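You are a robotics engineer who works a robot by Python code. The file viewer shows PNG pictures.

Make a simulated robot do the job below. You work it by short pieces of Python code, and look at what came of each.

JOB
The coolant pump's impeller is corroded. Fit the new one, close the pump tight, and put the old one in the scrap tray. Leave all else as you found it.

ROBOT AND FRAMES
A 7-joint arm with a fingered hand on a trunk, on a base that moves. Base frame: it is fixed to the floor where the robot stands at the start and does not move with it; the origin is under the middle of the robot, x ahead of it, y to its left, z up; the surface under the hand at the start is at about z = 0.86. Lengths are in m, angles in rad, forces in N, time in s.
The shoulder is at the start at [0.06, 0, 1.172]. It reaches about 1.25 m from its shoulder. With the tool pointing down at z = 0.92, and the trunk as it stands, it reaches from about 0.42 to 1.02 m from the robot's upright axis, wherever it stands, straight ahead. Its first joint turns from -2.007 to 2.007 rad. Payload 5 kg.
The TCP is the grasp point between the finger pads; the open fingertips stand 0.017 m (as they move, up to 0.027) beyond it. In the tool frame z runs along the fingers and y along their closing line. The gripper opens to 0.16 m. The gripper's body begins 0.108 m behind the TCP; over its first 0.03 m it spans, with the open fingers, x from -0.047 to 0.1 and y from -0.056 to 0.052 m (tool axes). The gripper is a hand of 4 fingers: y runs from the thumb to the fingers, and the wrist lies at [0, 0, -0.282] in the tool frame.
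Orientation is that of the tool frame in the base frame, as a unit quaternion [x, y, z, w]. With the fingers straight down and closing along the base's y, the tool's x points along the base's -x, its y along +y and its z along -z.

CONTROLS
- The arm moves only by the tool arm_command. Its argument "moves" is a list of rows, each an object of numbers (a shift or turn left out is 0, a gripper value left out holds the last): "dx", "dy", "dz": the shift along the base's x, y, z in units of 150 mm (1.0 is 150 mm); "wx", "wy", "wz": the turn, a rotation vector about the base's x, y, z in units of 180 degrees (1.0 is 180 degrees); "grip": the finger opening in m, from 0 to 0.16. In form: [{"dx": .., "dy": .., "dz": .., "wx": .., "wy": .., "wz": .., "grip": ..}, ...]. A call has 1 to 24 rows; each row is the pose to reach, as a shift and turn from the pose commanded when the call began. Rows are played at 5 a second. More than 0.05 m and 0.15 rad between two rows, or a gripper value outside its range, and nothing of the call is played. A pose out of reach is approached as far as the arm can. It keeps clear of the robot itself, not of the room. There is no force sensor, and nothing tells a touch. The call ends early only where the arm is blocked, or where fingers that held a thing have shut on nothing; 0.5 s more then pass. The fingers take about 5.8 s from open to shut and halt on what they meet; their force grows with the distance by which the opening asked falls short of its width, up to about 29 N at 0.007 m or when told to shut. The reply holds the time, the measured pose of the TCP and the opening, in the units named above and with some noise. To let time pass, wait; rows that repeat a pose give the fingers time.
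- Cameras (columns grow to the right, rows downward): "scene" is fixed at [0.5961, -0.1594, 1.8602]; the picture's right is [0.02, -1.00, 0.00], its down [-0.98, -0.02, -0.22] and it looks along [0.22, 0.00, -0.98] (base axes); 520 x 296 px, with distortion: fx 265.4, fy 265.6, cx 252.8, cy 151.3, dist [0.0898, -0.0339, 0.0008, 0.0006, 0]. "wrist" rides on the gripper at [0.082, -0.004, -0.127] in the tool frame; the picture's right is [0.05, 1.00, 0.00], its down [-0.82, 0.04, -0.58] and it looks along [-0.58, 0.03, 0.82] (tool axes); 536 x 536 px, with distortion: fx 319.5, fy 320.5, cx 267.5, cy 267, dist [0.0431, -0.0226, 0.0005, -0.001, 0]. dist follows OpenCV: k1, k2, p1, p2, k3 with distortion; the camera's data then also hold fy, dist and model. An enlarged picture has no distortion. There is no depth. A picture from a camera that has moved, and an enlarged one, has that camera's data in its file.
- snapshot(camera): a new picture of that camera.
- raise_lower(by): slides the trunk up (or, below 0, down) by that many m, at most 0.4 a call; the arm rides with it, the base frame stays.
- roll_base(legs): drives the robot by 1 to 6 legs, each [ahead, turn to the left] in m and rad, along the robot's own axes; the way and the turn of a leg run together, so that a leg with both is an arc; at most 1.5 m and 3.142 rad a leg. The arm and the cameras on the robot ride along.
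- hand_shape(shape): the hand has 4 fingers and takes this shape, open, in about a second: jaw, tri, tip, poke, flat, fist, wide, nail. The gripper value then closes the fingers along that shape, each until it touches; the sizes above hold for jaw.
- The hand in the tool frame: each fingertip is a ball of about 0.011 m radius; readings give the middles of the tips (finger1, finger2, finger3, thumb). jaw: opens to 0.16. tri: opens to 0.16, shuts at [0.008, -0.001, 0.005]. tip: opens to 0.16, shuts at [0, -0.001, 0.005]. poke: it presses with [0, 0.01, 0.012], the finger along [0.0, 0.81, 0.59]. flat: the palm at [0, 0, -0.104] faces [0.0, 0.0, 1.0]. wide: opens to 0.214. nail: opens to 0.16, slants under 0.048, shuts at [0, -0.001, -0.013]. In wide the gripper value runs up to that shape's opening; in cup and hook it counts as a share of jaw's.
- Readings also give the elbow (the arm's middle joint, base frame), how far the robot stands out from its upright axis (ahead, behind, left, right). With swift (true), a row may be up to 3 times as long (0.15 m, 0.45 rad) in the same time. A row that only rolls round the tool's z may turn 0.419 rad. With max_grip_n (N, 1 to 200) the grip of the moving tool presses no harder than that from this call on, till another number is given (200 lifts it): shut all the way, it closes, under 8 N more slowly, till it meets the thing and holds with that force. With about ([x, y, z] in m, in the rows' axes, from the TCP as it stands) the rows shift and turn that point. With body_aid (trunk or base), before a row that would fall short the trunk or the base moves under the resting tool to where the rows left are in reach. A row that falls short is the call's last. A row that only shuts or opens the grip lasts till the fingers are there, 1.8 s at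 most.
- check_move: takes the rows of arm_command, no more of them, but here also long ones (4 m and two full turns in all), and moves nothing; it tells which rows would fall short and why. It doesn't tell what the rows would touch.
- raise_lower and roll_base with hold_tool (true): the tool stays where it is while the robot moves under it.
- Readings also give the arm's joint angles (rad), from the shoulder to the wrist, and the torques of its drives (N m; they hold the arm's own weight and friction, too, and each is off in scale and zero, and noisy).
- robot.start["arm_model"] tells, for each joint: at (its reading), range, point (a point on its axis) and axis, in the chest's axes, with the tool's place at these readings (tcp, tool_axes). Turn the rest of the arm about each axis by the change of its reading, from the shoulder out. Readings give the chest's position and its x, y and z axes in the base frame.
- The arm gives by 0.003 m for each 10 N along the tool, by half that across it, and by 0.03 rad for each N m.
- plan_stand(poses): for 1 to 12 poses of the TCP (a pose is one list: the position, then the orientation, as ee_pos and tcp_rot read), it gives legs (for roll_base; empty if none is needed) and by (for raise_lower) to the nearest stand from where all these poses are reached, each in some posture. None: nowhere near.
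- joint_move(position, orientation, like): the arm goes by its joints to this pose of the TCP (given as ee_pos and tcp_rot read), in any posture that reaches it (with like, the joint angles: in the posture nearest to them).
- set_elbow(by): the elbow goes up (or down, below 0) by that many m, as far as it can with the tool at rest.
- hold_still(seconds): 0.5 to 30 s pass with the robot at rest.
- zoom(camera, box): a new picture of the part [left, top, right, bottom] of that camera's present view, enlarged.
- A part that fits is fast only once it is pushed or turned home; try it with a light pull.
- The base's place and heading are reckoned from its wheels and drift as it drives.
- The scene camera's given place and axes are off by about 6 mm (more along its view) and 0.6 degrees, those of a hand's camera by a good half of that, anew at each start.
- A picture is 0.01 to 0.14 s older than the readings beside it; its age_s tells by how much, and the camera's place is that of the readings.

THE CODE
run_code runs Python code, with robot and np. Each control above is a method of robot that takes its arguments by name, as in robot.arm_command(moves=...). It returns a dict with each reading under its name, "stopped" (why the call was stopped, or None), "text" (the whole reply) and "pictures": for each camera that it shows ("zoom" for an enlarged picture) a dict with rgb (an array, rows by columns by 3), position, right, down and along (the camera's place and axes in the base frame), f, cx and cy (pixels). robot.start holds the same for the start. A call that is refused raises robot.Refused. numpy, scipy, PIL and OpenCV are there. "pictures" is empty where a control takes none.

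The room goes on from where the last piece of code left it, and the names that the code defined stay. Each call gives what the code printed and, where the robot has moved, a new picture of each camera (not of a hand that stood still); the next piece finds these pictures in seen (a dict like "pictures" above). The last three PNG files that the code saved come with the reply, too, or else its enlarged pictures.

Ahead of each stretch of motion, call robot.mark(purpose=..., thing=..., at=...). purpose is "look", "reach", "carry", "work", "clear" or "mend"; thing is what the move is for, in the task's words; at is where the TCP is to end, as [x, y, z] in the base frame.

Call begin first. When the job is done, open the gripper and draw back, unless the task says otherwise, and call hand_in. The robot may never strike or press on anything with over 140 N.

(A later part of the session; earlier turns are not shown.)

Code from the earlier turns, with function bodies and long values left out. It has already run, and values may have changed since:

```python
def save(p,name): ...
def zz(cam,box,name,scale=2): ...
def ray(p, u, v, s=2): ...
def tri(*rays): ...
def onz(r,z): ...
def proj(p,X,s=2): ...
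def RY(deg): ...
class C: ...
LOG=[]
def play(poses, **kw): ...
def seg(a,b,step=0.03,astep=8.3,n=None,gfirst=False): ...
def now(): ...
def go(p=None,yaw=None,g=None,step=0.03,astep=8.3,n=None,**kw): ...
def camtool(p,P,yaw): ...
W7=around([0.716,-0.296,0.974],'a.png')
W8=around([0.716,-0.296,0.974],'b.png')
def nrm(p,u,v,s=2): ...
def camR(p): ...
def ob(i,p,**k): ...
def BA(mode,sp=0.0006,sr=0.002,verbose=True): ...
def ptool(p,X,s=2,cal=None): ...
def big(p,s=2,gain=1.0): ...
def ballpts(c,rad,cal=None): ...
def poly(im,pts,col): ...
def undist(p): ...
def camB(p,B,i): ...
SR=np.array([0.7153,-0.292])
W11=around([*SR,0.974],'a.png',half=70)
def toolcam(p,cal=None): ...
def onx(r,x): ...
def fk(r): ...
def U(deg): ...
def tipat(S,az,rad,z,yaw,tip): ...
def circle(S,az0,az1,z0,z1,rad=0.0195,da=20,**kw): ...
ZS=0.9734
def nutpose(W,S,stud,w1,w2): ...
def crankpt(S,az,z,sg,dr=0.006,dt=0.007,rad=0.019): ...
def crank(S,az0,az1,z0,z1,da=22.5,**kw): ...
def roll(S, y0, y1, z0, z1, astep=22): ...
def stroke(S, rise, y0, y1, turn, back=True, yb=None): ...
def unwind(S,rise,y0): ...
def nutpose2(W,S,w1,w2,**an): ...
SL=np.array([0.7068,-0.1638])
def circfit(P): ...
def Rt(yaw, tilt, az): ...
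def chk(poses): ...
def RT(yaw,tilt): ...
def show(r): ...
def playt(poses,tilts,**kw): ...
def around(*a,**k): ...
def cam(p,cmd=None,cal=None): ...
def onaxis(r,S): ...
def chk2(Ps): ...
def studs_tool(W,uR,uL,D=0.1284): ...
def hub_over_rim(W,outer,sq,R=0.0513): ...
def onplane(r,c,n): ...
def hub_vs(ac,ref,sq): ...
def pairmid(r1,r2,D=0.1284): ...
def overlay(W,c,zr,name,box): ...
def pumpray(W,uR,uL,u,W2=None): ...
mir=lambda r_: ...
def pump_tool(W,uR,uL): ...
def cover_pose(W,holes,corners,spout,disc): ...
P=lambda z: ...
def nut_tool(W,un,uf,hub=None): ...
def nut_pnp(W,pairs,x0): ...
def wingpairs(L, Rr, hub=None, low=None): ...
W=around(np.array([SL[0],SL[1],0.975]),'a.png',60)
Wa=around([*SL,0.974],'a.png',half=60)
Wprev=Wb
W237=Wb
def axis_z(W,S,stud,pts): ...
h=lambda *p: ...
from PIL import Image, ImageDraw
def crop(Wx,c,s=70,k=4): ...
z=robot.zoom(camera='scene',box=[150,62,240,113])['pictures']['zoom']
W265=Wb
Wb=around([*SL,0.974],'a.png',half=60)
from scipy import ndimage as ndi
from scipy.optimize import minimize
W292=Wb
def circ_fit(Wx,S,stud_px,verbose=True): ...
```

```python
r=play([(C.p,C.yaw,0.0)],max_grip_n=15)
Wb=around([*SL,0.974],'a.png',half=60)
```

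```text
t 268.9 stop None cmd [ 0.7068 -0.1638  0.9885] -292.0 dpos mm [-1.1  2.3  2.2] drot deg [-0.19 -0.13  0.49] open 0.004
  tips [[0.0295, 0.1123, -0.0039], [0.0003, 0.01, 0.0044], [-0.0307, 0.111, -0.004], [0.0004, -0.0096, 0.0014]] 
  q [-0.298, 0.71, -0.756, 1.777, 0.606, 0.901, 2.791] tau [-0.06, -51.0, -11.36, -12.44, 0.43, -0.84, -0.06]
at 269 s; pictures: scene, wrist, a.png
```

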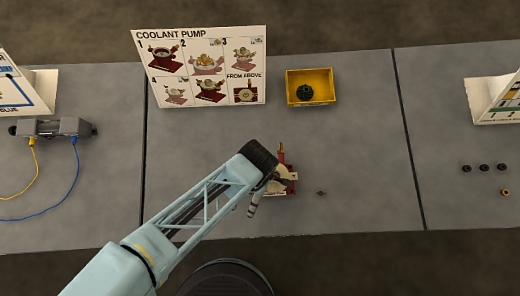

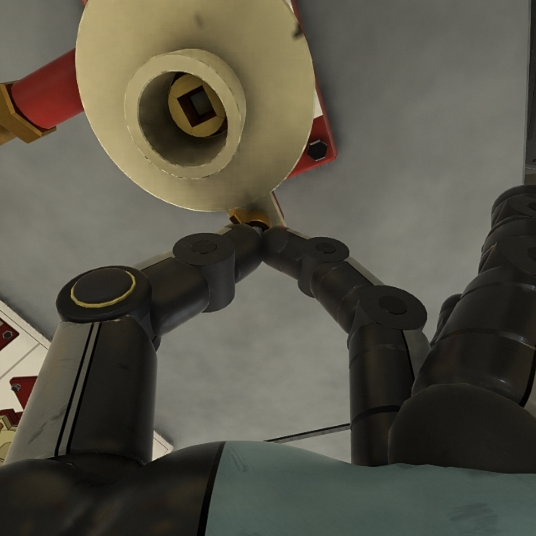

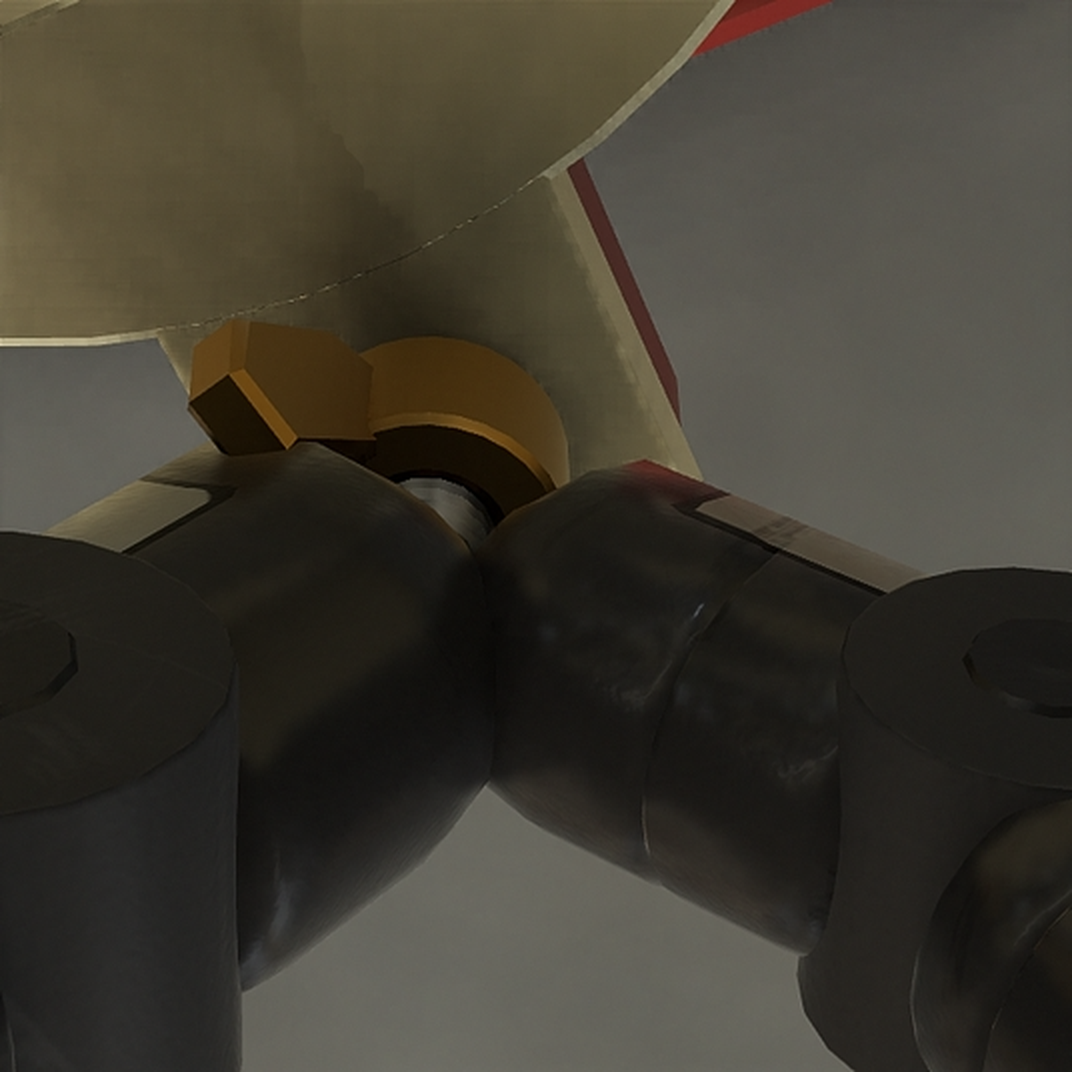

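```python
def wing_az(Wx,S,stud,w,zt=0.007):
    a=cam(Wx); off=np.array([*S,ZS])-onz(ray(a,*stud),ZS); a['position']=a['position']+off
    d=onz(ray(a,*w),ZS+zt)[:2]-S
    return round(np.degrees(np.arctan2(d[1],d[0]))%180,1),round(np.linalg.norm(d)*1000,1)
S=np.array(SL)
print('hover',wing_az(W,S,(435,549),(345,329)))
print('140',wing_az(Wa,S,(497,525),(291,352)))
print('237',wing_az(W237,S,(460,546),(244,371)))
print('265',wing_az(W265,S,(441,557),(217,392)))
print('292',wing_az(W292,S,(443,563),(200,411)))
print('sq',wing_az(Wb,S,(428,565),(209,391)))
```

```text
hover (np.float64(106.0), np.float64(18.4))
140 (np.float64(78.6), np.float64(18.4))
237 (np.float64(162.5), np.float64(18.7))
265 (np.float64(137.0), np.float64(18.5))
292 (np.float64(114.0), np.float64(18.6))
sq (np.float64(107.9), np.float64(18.6))
at 269 s; pictures: none, as the robot has not moved
```

```python
robot.mark(purpose="work",thing="left wing nut: tighten",at=[SL[0],SL[1],0.9835])
P=lambda z,S=SL:np.array([S[0],S[1],z])
rows=[(P(0.997),-288,0.015),(P(1.0035),-280,0.015)]+seg((P(1.0035),-280,0.015),(P(1.0035),-84,0.015),astep=23.5)
rows+=[(P(0.995),-80,0.015),(P(0.987),-84,0.015),(P(0.9835),-92,0.015)]+seg((P(0.9835),-92,0.015),(P(0.9835),-126,0.015),astep=8.5)
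r=play(rows,max_grip_n=25)
Wb=around([*SL,0.974],'a.png',half=60)
```

```text
t 273.1 stop None cmd [ 0.7068 -0.1638  0.9835] -126.0 dpos mm [-1.5  0.   0.9] drot deg [-0.05 -0.15  0.  ] open 0.0153
  tips [[0.0299, 0.1219, -0.0117], [-0.0004, 0.0193, 0.0067], [-0.0296, 0.1239, -0.0144], [0.0008, -0.0219, 0.0041]] 
  q [0.19, 0.586, -0.075, 1.777, 0.059, 0.78, 0.333] tau [-1.06, -54.79, 0.63, -13.22, 0.36, -0.53, -0.14]
at 273 s; pictures: scene, wrist, a.png
```

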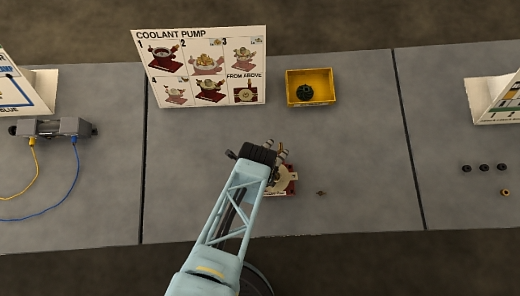

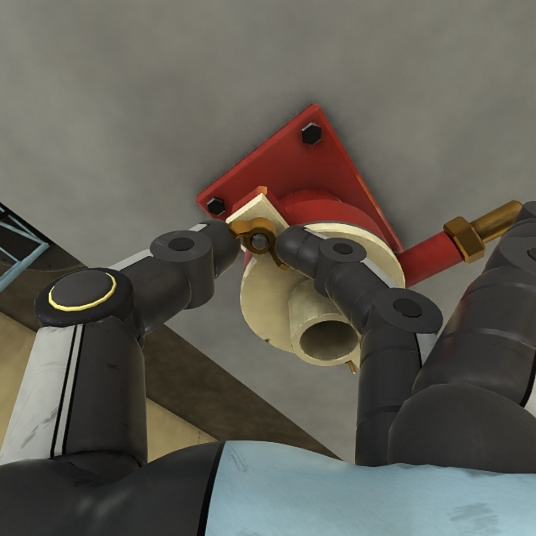

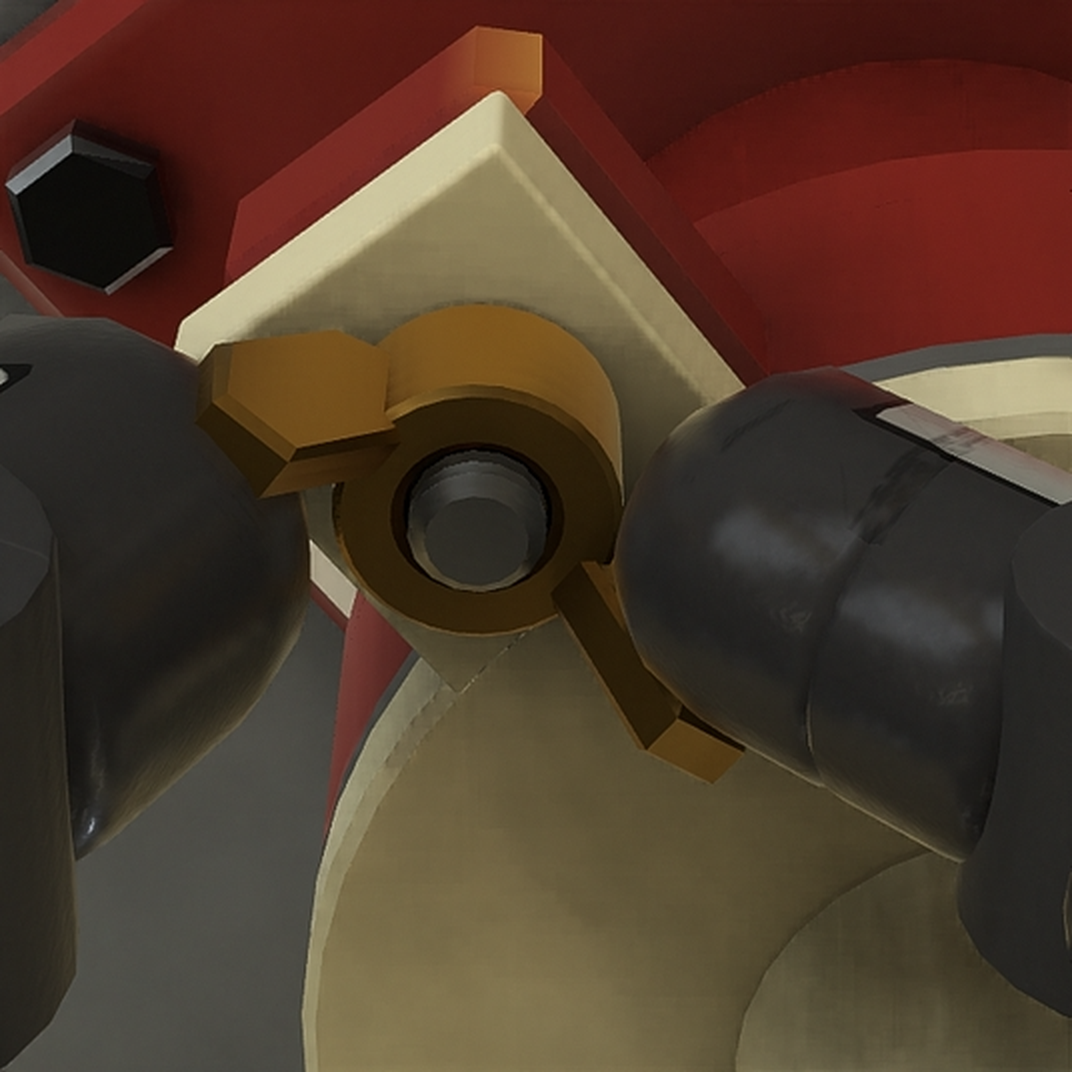

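```python
W126=Wb
print(wing_az(Wb,S,(476,540),(204,412)))
circ_fit(Wb,S,(476,540))
print(Wb['r']['joint torques'] if 'joint torques' in Wb['r'] else Wb['r'].keys())
def tau7(n=12):
    v=[]
    for i in range(n):
        q=robot.snapshot(camera='scene')
        if 'joint torques' not in q: return None
        v.append(q['joint torques'])
    return np.round(np.mean(v,0),2),np.round(np.std(v,0),2)
print(tau7())
```

```text
(np.float64(105.9), np.float64(18.6))
stud [-0.04 -0.08  2.98] hole r,z [ 5.02 -2.64] top r,z [ 7.99 -2.59] bottom z [-12.81]
[-1.06, -54.79, 0.63, -13.22, 0.36, -0.53, -0.14]
None
at 273 s; pictures: none, as the robot has not moved
```

```python
r=go(yaw=-134,astep=4)
Wb=around([*SL,0.974],'a.png',half=60)
```

```text
t 273.9 stop None cmd [ 0.7068 -0.1638  0.9835] -134.0 dpos mm [-1.6 -0.1  0.9] drot deg [0.21 0.09 0.67] open 0.0159
  tips [[0.0299, 0.1219, -0.0117], [-0.0002, 0.0192, 0.0057], [-0.0296, 0.1239, -0.0144], [0.0004, -0.0225, 0.0054]] 
  q [0.168, 0.59, -0.106, 1.773, 0.087, 0.787, 0.44] tau [-0.33, -54.16, -0.25, -13.39, 0.4, -0.82, -0.05]
at 274 s; pictures: scene, wrist, a.png
```

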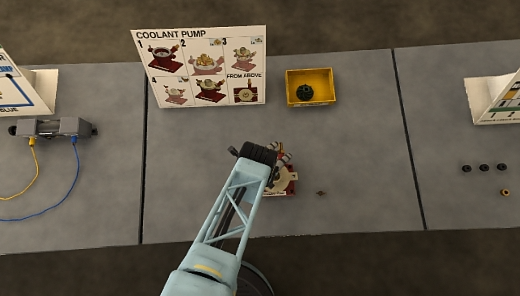

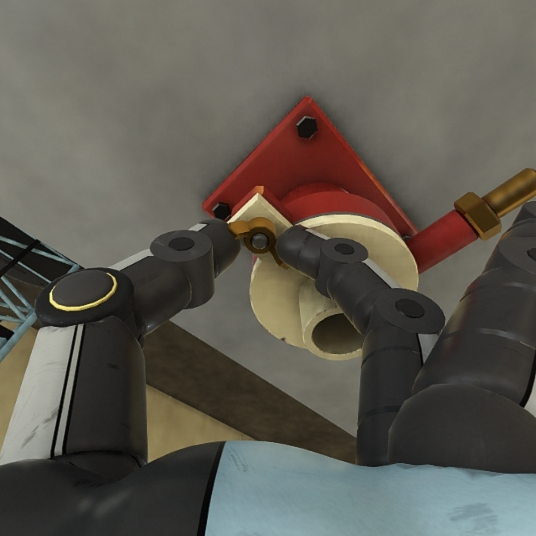

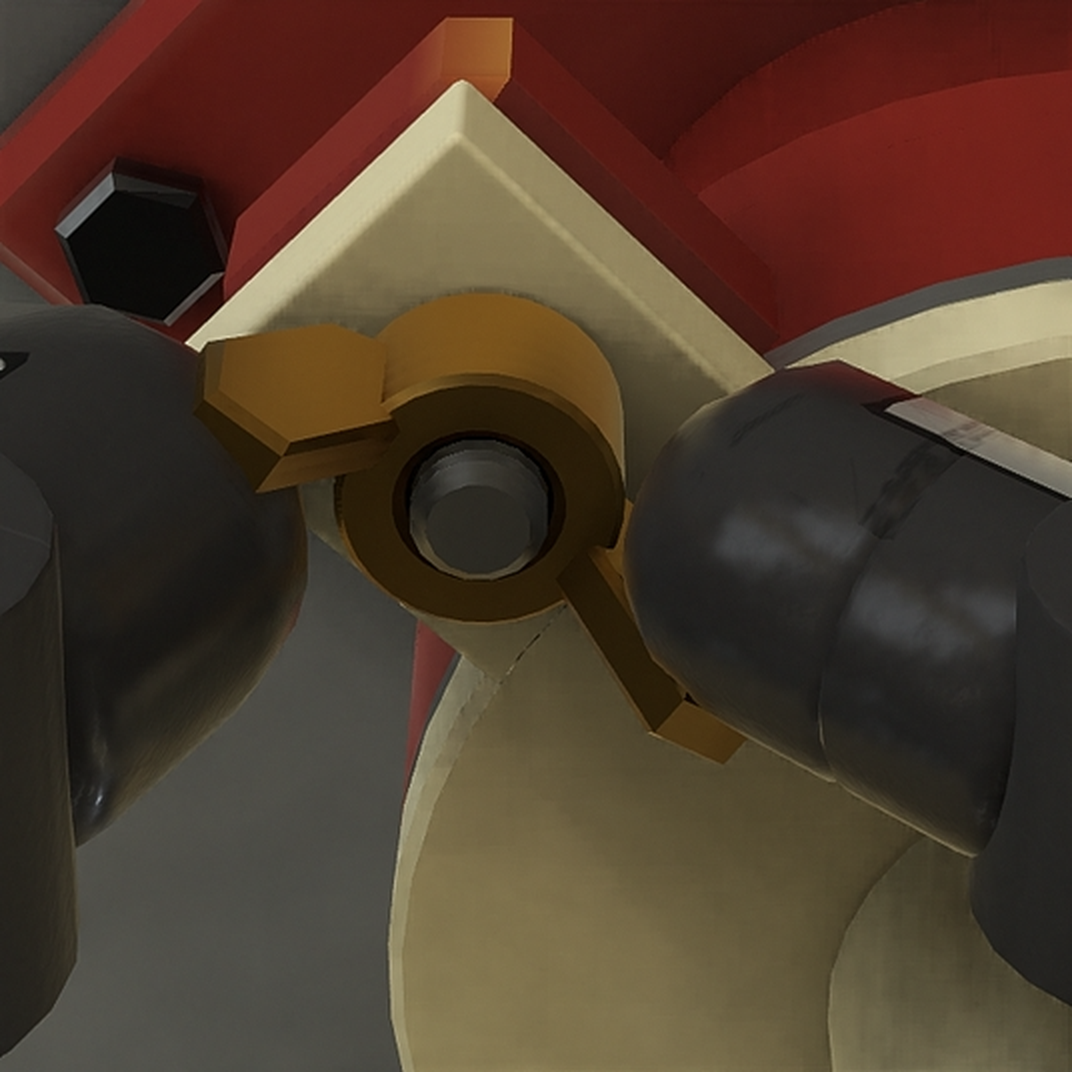

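```python
W134=Wb
print(wing_az(Wb,S,(478,529),(201,409)))
circ_fit(Wb,S,(478,529))
Image.fromarray(np.asarray(W7['rgb']).astype('uint8')).resize((1072,1072),Image.LANCZOS).save('b.png')
for px in ((383,505),(385,508)): circ_fit(W7,np.array(SR),px)
nutpose(W134,S,(478,529),(236,450),(698,731))
nutpose(W8,np.array(SR),(415,628),(423,341),(403,1004))
nutpose(W134,S,(478,529),(201,409),(736,752))
nutpose(W126,S,(476,540),(204,412),(728,766))
nutpose(W11,np.array(SR),(429,556),(435,351),(419,840))
```

```text
(np.float64(99.6), np.float64(18.5))
stud [-0.05 -0.02  2.98] hole r,z [ 5.02 -2.65] top r,z [ 8.  -2.6] bottom z [-12.86]
stud [-0.28 -0.04  2.98] hole r,z [ 5.07 -2.16] top r,z [ 8.   -2.11] bottom z [-12.27]
stud [-0.11  0.09  2.98] hole r,z [ 5.07 -2.17] top r,z [ 8.   -2.11] bottom z [-12.27]
wingtop over stud 7.04 mm  az 102.7  span 31.3 err 0.03 camoff [-0.7  0.7  0. ]
wingtop over stud 6.94 mm  az -85.9  span 36.9 err 0.01 camoff [0.1 0.6 0. ]
wingtop over stud 6.22 mm  az 101.3  span 37.1 err 0.21 camoff [-0.7  0.7  0. ]
wingtop over stud 6.02 mm  az 107.8  span 37.1 err 0.19 camoff [-0.6  0.7  0. ]
wingtop over stud 6.72 mm  az -86.0  span 36.9 err 0.02 camoff [-0.2  0.4  0. ]
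at 274 s; pictures: b.png
```

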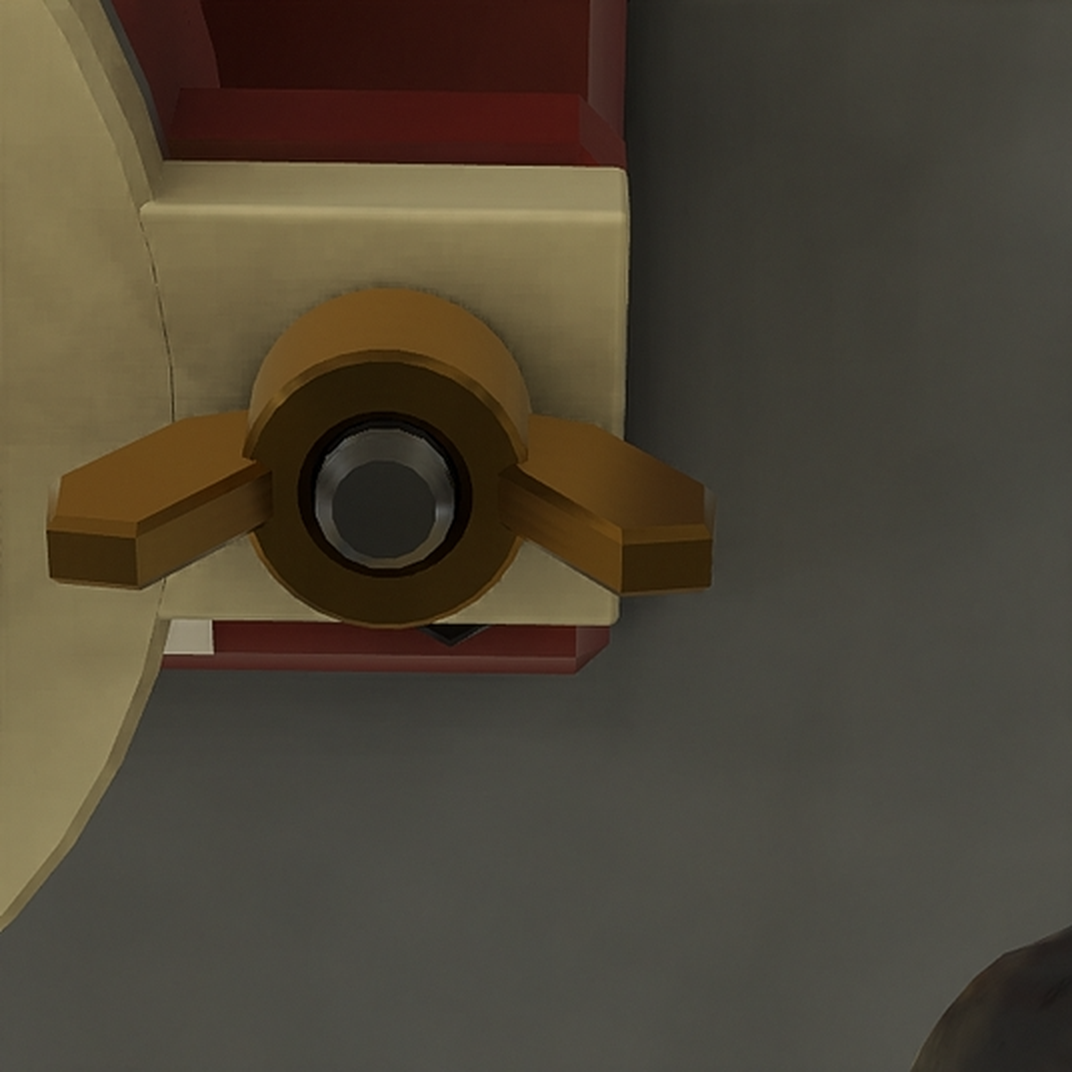

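```python
r=go(yaw=-144,astep=5)
Wb=around([*SL,0.974],'a.png',half=60)
```

```text
t 274.9 stop None cmd [ 0.7068 -0.1638  0.9835] -144.0 dpos mm [-1.6  0.1  0.5] drot deg [-0.07  0.22  0.36] open 0.0167
  tips [[0.0298, 0.1166, -0.0068], [-0.0002, 0.0192, 0.0057], [-0.0299, 0.1169, -0.0091], [0.0001, -0.0209, 0.004]] 
  q [0.131, 0.592, -0.154, 1.773, 0.117, 0.789, 0.593] tau [-0.4, -54.0, -2.27, -13.81, 0.33, -0.73, 0.07]
at 275 s; pictures: scene, wrist, a.png
```

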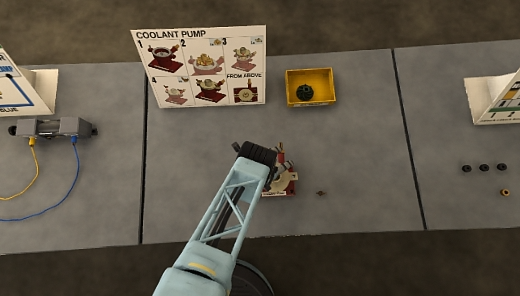

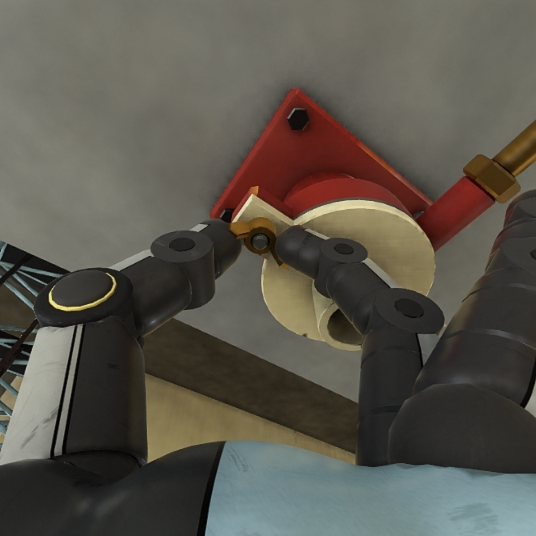

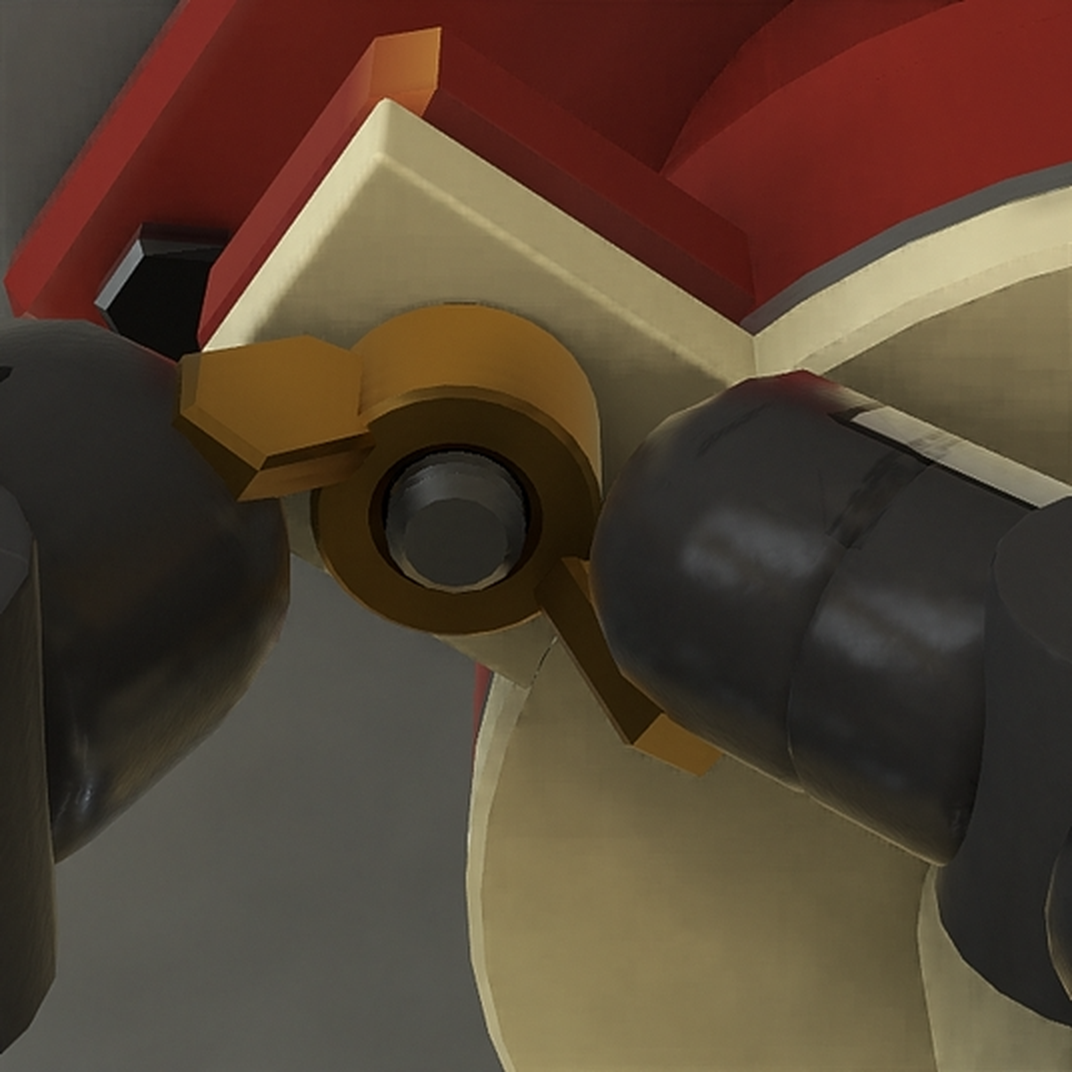

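```python
W144=Wb
print(wing_az(Wb,S,(455,541),(178,420)))
circ_fit(Wb,S,(455,541))
robot.mark(purpose="clear",thing="left wing nut",at=[SL[0],SL[1],1.03])
r=play([(P(0.9845),-138,0.018),(P(0.994),-135,0.022),(P(1.012),-140,0.027),(P(1.03),-148,0.032)])
Wb=around([*SL,0.974],'a.png',half=45)
```

```text
(np.float64(89.5), np.float64(18.6))
stud [-0.08 -0.05  2.98] hole r,z [ 5.03 -2.7 ] top r,z [ 8.01 -2.6 ] bottom z [-13.49]
t 276.1 stop None cmd [ 0.7068 -0.1638  1.03  ] -148.0 dpos mm [-0.5  1.   1.8] drot deg [-0.08 -0.14 -0.2 ] open 0.0302
  tips [[0.0308, 0.1218, -0.0126], [0.0, 0.0263, 0.006], [-0.0301, 0.1229, -0.0115], [-0.0004, -0.0294, 0.0038]] 
  q [0.108, 0.534, -0.182, 1.754, 0.12, 0.862, 0.672] tau [0.13, -51.41, -3.42, -11.81, 0.07, -0.02, -0.17]
at 276 s; pictures: scene, wrist, a.png
```

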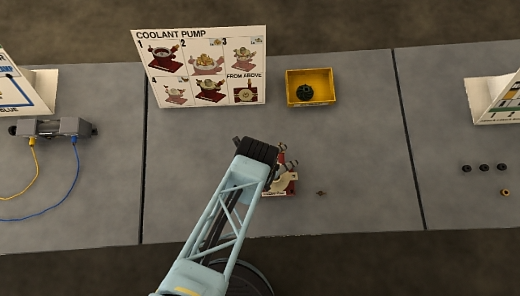

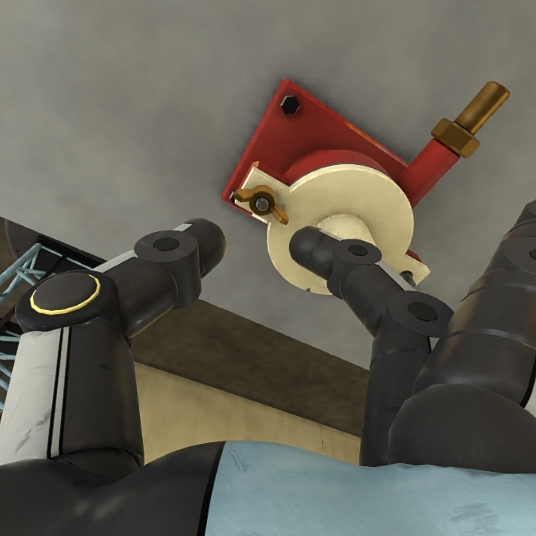

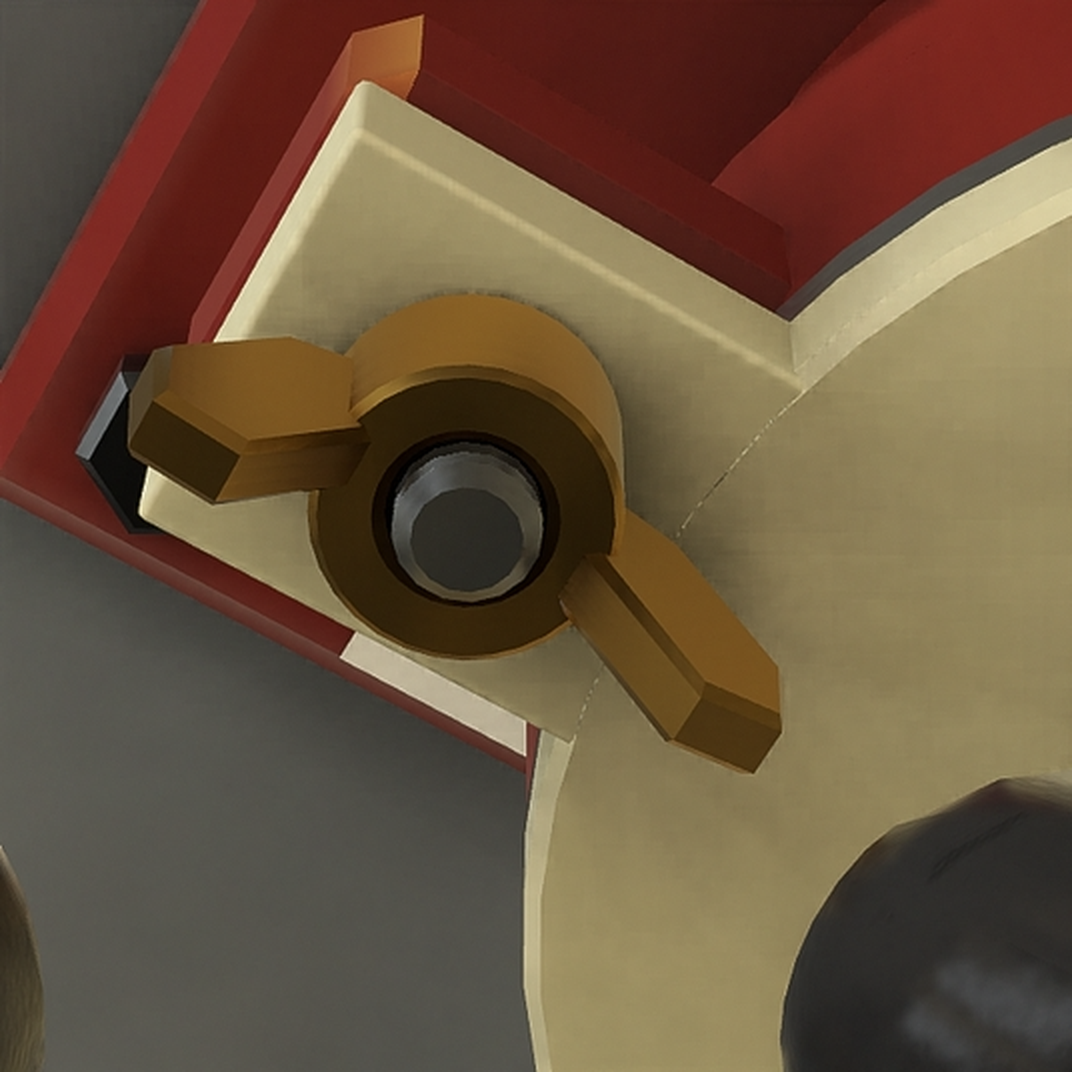

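```python
NRp=np.array([0.6665,-0.4048])
robot.mark(purpose="reach",thing="right wing nut",at=[NRp[0],NRp[1],0.880])
from scipy.interpolate import PchipInterpolator
def curve(pts,y1,g1,step=0.04,nmin=1):
    pts=np.array([C.p]+[np.array(p,float) for p in pts]);s=np.r_[0,np.cumsum(np.linalg.norm(np.diff(pts,axis=0),axis=1))]
    f=PchipInterpolator(s,pts);n=max(nmin,int(np.ceil(s[-1]/step)),int(np.ceil(abs(y1-C.yaw)/8.3)))
    return [(f(s[-1]*k/n),C.yaw+(y1-C.yaw)*k/n,g1) for k in range(1,n+1)]
rows=curve([[0.69,-0.28,1.032],[0.672,-0.375,1.01],[NRp[0],NRp[1],0.955],[NRp[0],NRp[1],0.912]],-180,0.05,step=0.036)
for q in rows: print(np.round(q[0],3),round(q[1]))
r=play(rows)
Wb=around([*NRp,0.872],'a.png',half=60)
```

```text
[ 0.702 -0.2    1.031] -152
[ 0.697 -0.235  1.032] -155
[ 0.692 -0.27   1.032] -159
[ 0.685 -0.307  1.03 ] -162
[ 0.678 -0.344  1.022] -166
[ 0.672 -0.374  1.011] -169
[ 0.668 -0.396  0.984] -173
[ 0.666 -0.405  0.948] -176
[ 0.666 -0.405  0.912] -180
t 278.4 stop None cmd [ 0.6665 -0.4048  0.912 ] -180.0 dpos mm [-0.3 -1.  -1. ] drot deg [ 0.   -0.11  0.11] open 0.0489
  tips [[0.0297, 0.1228, -0.0134], [0.0001, 0.0359, 0.0069], [-0.0302, 0.1252, -0.0149], [-0.0004, -0.0373, 0.0038]] 
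  q [0.387, 0.798, -0.293, 1.606, 0.3, 0.782, 0.757] tau [-1.19, -60.23, -5.57, -10.47, 0.11, -0.16, -0.25]
at 278 s; pictures: scene, wrist, a.png
```

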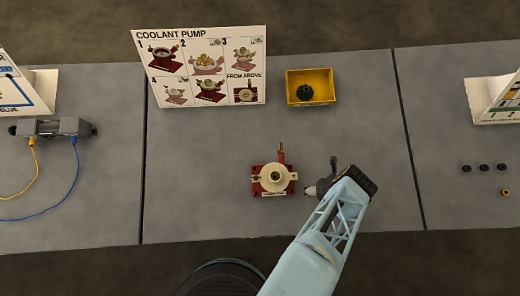

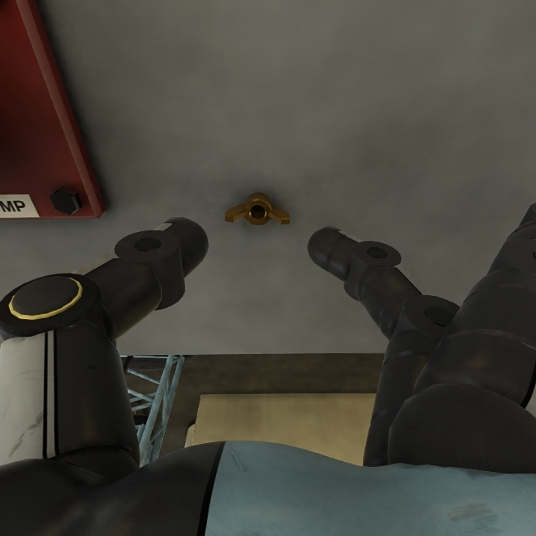

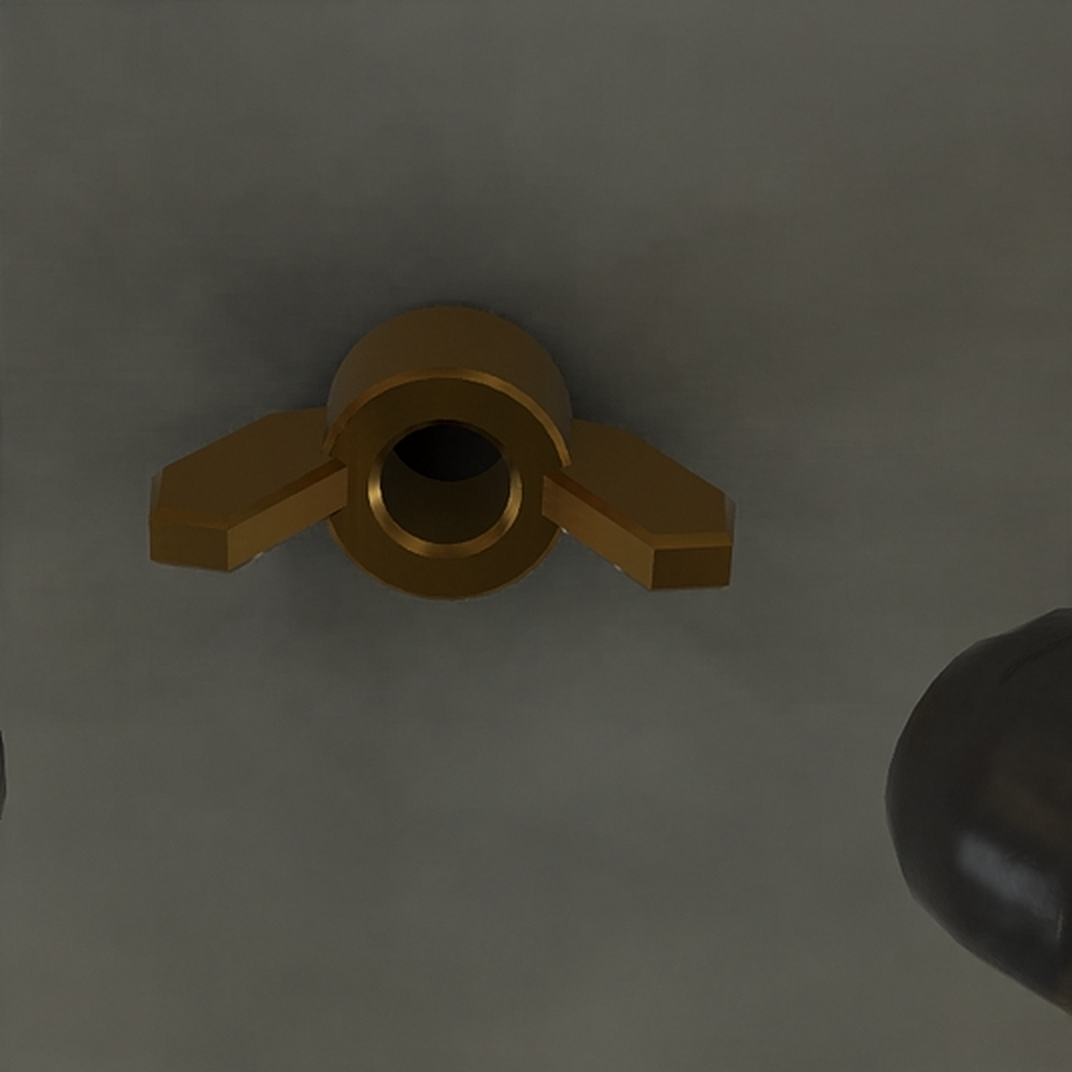

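```python
WN=Wb
x=nut_pnp(WN,wingpairs([(151,521),(228,530),(228,569),(150,559)],[(730,546),(654,548),(652,588),(729,585)],(444,489),None),[0,0,0.054,0,0,0])
for p,y,g,r in LOG:
    if 222<r['time']<245: print(np.round(p,4),y,g,r['time'],np.round((np.array(r['ee_pos'])-p)*1000,1),r['opening'],r['fingertips'][1],r['fingertips'][3])
```

```text
bottom centre (tool) [ 0.0018 -0.0008  0.0516] rot deg [0.2931 0.0122 0.1647] up [-0.0002  0.0051 -1.    ] rms 0.7838136380963905
[ 0.7067 -0.1651  0.9874] -141.0 0.03 223.2 [-0.2  1.3  0.8] 0.0306 [-0.0001, 0.0261, 0.006] [0.0001, -0.0273, 0.003]
[ 0.7068 -0.1638  0.993 ] -292.0 0.007 226.0 [-1.6  1.8  2. ] 0.0058 [-0.0001, 0.0095, 0.0052] [-0.0002, -0.0124, 0.0022]
[ 0.7068 -0.1638  1.0082] 88.0 0.007 230.4 [0.9 1.6 1. ] 0.0078 [0.0003, 0.0143, 0.0064] [-0.0003, -0.0159, 0.0036]
[ 0.7068 -0.1638  0.9923] -292.0 0.007 235.0 [0.6 0.9 1.1] 0.0079 [0.0003, 0.0143, 0.0064] [-0.0003, -0.0159, 0.0036]
[ 0.7068 -0.1638  1.0074] 88.0 0.007 239.5 [-0.5  1.3  2.6] 0.0084 [0.0003, 0.0143, 0.0064] [0.0004, -0.0165, 0.0041]
[ 0.7068 -0.1638  0.991 ] -292.0 0.007 244.1 [0.9 1.1 0.3] 0.0054 [0.0006, 0.0142, 0.0066] [-0.0003, -0.0158, 0.0036]
at 278 s; pictures: none, as the robot has not moved
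```

```python
for p,y,g,r in LOG:
    if 200<r['time']<224: print(np.round(p,4),y,g,r['time'],np.round((np.array(r['ee_pos'])-p)*1000,1),r['opening'],r['fingertips'][1],r['fingertips'][3])
r=play([(np.array([0.6678,-0.4048,0.897]),-180,0.05),(np.array([0.6678,-0.4048,0.886]),-180,0.047),(np.array([0.6678,-0.4048,0.8812]),-180,0.044)])
Wb=around([*NRp,0.872],'a.png',half=70)
```

```text
[ 0.6442 -0.03    0.9   ] 50.0 0.028 201.1 [ 0.4 -1.7  2.6] 0.0275 [0.0001, 0.0238, 0.0059] [-0.0002, -0.0257, 0.0038]
[ 0.6441 -0.0267  0.8765] 50.0 0.028 202.3 [1.6 0.8 2.4] 0.0276 [0.0001, 0.0238, 0.0059] [-0.0002, -0.0257, 0.0038]
[ 0.6447 -0.0279  0.8737] 50.0 0.028 203.0 [1.9 1.5 4.7] 0.0289 [0.0005, 0.0252, 0.0052] [-0.0002, -0.0257, 0.0038]
[ 0.6448 -0.0288  0.8768] 50.0 0.008 204.7 [0.8 0.8 1.5] 0.0134 [-0.0004, 0.0148, 0.0059] [0.0001, -0.0191, 0.0027]
[ 0.6448 -0.0288  0.8848] 50.0 0.008 205.6 [-0.2  0.   2.5] 0.0076 [0.0, 0.0077, 0.004] [-0.0004, -0.0145, 0.0029]
[ 0.6448 -0.0288  0.9088] 48.0 0.05 207.3 [2.3 2.1 2.8] 0.0478 [-0.0005, 0.0344, 0.0059] [0.0007, -0.0361, 0.004]
[ 0.6442 -0.0292  0.8805] -40.0 0.05 210.5 [1.  0.4 0.8] 0.0498 [-0.0005, 0.0344, 0.0059] [-0.0002, -0.0385, 0.0039]
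[ 0.6443 -0.0282  0.88  ] -40.0 0.043 211.6 [1.9 1.9 0.9] 0.0428 [-0.0003, 0.0308, 0.0062] [-0.0001, -0.0341, 0.0041]
[ 0.6443 -0.0282  0.88  ] -40.0 0.03 212.7 [1.7 1.9 0.8] 0.0344 [-0.0004, 0.0278, 0.0062] [-0.0009, -0.0309, 0.0045]
[ 0.6443 -0.0282  0.885 ] -40.0 0.03 213.5 [0.6 1.3 0.6] 0.0341 [-0.0001, 0.0261, 0.006] [-0.0009, -0.0309, 0.0045]
[ 0.7068 -0.1638  1.02  ] -30.0 0.03 216.6 [-0.5 -0.3 -0.5] 0.0341 [-0.0001, 0.0261, 0.006] [-0.0009, -0.0309, 0.0045]
[ 0.7095 -0.1631  0.9985] -30.0 0.03 217.8 [-1.3  2.1  0.8] 0.0341 [-0.0001, 0.0261, 0.006] [-0.0009, -0.0309, 0.0045]
[ 0.7093 -0.1639  0.997 ] -30.0 0.03 218.4 [-0.7  0.7  2. ] 0.0341 [-0.0001, 0.0261, 0.006] [-0.0009, -0.0309, 0.0045]
[ 0.7093 -0.1639  0.9905] -30.0 0.03 219.7 [-0.5  1.5 -0.2] 0.0341 [-0.0001, 0.0261, 0.006] [-0.0009, -0.0309, 0.0045]
[ 0.7067 -0.1651  0.9874] -141.0 0.03 223.2 [-0.2  1.3  0.8] 0.0306 [-0.0001, 0.0261, 0.006] [0.0001, -0.0273, 0.003]
t 279.6 stop None cmd [ 0.6678 -0.4048  0.8812] -180.0 dpos mm [-1.6  1.2  0.3] drot deg [0.   0.   0.23] open 0.0435
  tips [[0.03, 0.1231, -0.0142], [0.0, 0.0298, 0.0047], [-0.0295, 0.1236, -0.0136], [-0.0001, -0.0343, 0.0038]] 
  q [0.394, 0.836, -0.281, 1.609, 0.312, 0.74, 0.749] tau [0.14, -61.44, -5.36, -10.53, 0.11, -0.24, -0.15]
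at 280 s; pictures: scene, wrist, a.png
```

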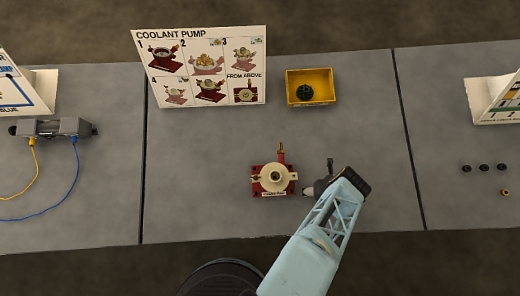

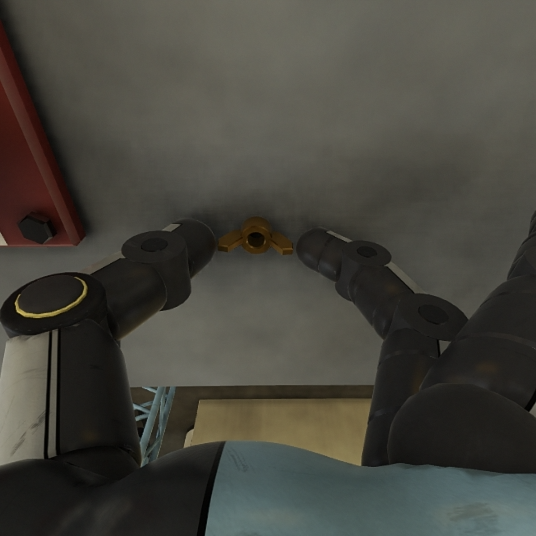

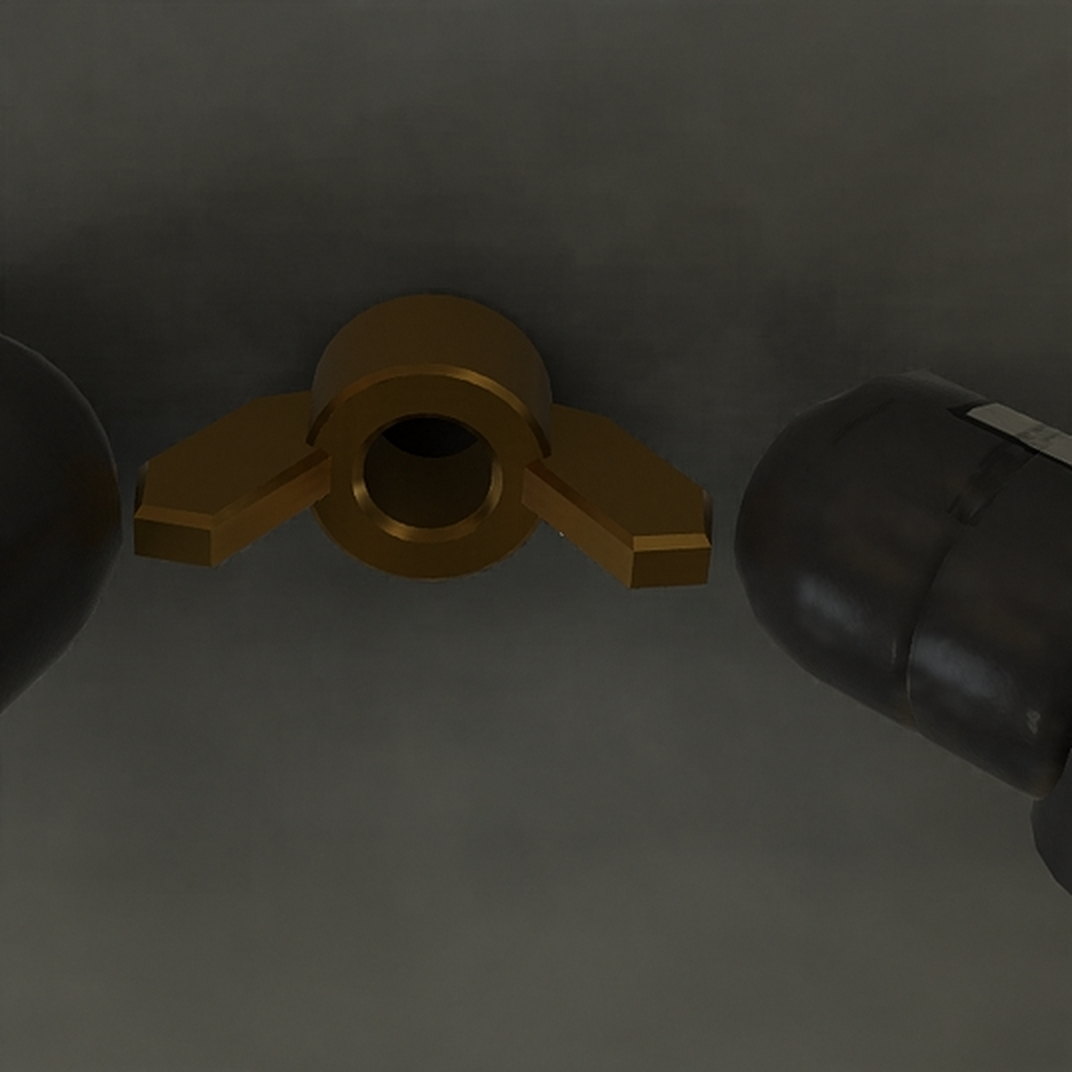

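```python
WN2=Wb
x=nut_pnp(WN2,wingpairs([(135,518),(212,529),(210,565),(134,554)],[(709,547),(634,550),(631,587),(707,583)],(428,477),None),[0,0,0.024,0,0,0])
cands=[(n,globals()[n]) for n in ['W%d'%i for i in range(80,100)] if 'r' in globals()[n] and 210<globals()[n]['r']['time']<220]
print([(n,w['r']['time']) for n,w in cands])
def rewarp(Wx,Wt):
    # show Wx in Wt's zoom geometry (both in the tool frame)
    import cv2
    a=toolcam(Wx);b=toolcam(Wt)
    K=lambda w:np.array([[w['f'],0,w['cx']],[0,w['f'],w['cy']],[0,0,1]])
    Rm=lambda w:np.stack([w['right'],w['down'],w['along']])
    H=K(Wt)@Rm(b)@Rm(a).T@np.linalg.inv(K(Wx))
    return cv2.warpPerspective(np.asarray(Wx['rgb']).astype('uint8'),H,(536,536))
G=lambda a:Image.fromarray((255*(np.asarray(a)/255.)**0.65).astype('uint8'))
sel=[w for n,w in cands if 211<w['r']['time']<214][:3]
M=Image.new('RGB',(1072,1072))
M.paste(G(WN2['rgb']),(0,0))
for w,o in zip(sel,[(536,0),(0,536),(536,536)]): M.paste(G(rewarp(w,WN2)),o)
M.save('m.png')
```

```text
bottom centre (tool) [ 0.0013 -0.0009  0.0213] rot deg [-0.245   0.3258  0.5143] up [-0.0057 -0.0043 -1.    ] rms 0.8446519139477464
[('W86', 210.5), ('W87', 211.6), ('W88', 212.7), ('W89', 213.5), ('W90', 216.6), ('W91', 217.8), ('W92', 218.4), ('W93', 219.7)]
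at 280 s; pictures: m.png
```

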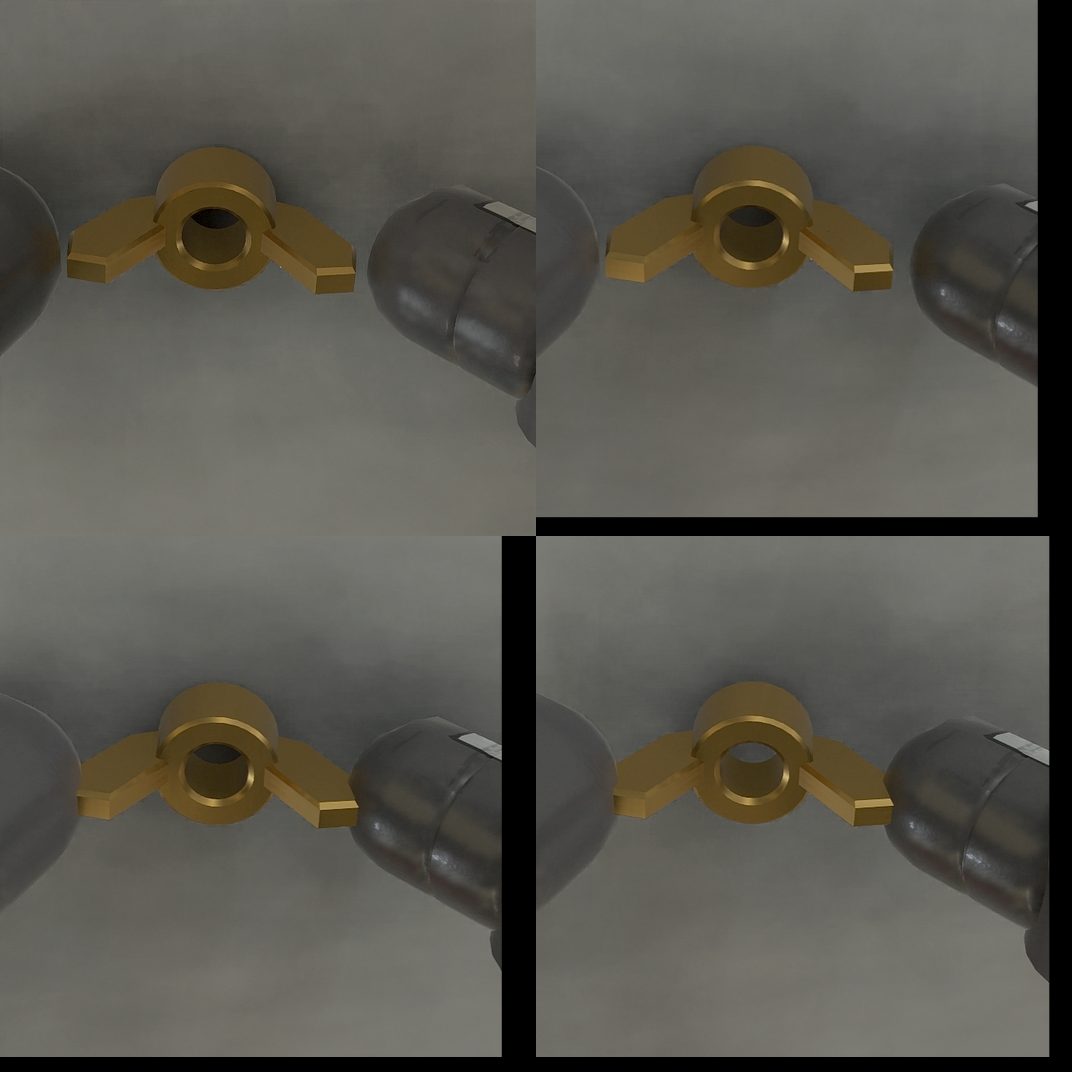

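```python
r=go(g=0.03,max_grip_n=4)
robot.mark(purpose="carry",thing="right wing nut",at=[SR[0],SR[1],0.9878])
if 0.032<r['opening']<0.039:
    r=play([(C.p+[0,0,0.005],-180,0.03),(C.p+[0,0,0.014],-180,0.03),(C.p+[0,0,0.028],-178,0.03)])
Wb=around(C.p-[0,0,0.01],'a.png',half=70)
```

```text
t 280.6 stop None cmd [ 0.6678 -0.4048  0.8812] -180.0 dpos mm [-1.4  1.2  0.2] drot deg [ 0.   -0.11  0.23] open 0.0342
  tips [[0.0303, 0.1152, -0.0066], [-0.0004, 0.0262, 0.0059], [-0.0299, 0.1149, -0.0073], [-0.0003, -0.03, 0.0039]] 
  q [0.394, 0.836, -0.281, 1.609, 0.312, 0.738, 0.749] tau [-0.11, -61.71, -7.16, -11.18, 0.12, -0.12, -0.11]
t 281.8 stop None cmd [ 0.6678 -0.4048  0.9092] -178.0 dpos mm [-0.9  0.6  1.3] drot deg [ 0.12 -0.23 -0.17] open 0.0342
  tips [[0.0298, 0.1069, -0.0003], [-0.0004, 0.0262, 0.0059], [-0.0299, 0.1059, -0.0022], [-0.0003, -0.03, 0.0039]] 
  q [0.391, 0.796, -0.286, 1.609, 0.293, 0.777, 0.733] tau [0.16, -60.97, -5.54, -12.67, -0.11, -0.11, -0.13]
at 282 s; pictures: scene, wrist, a.png
```

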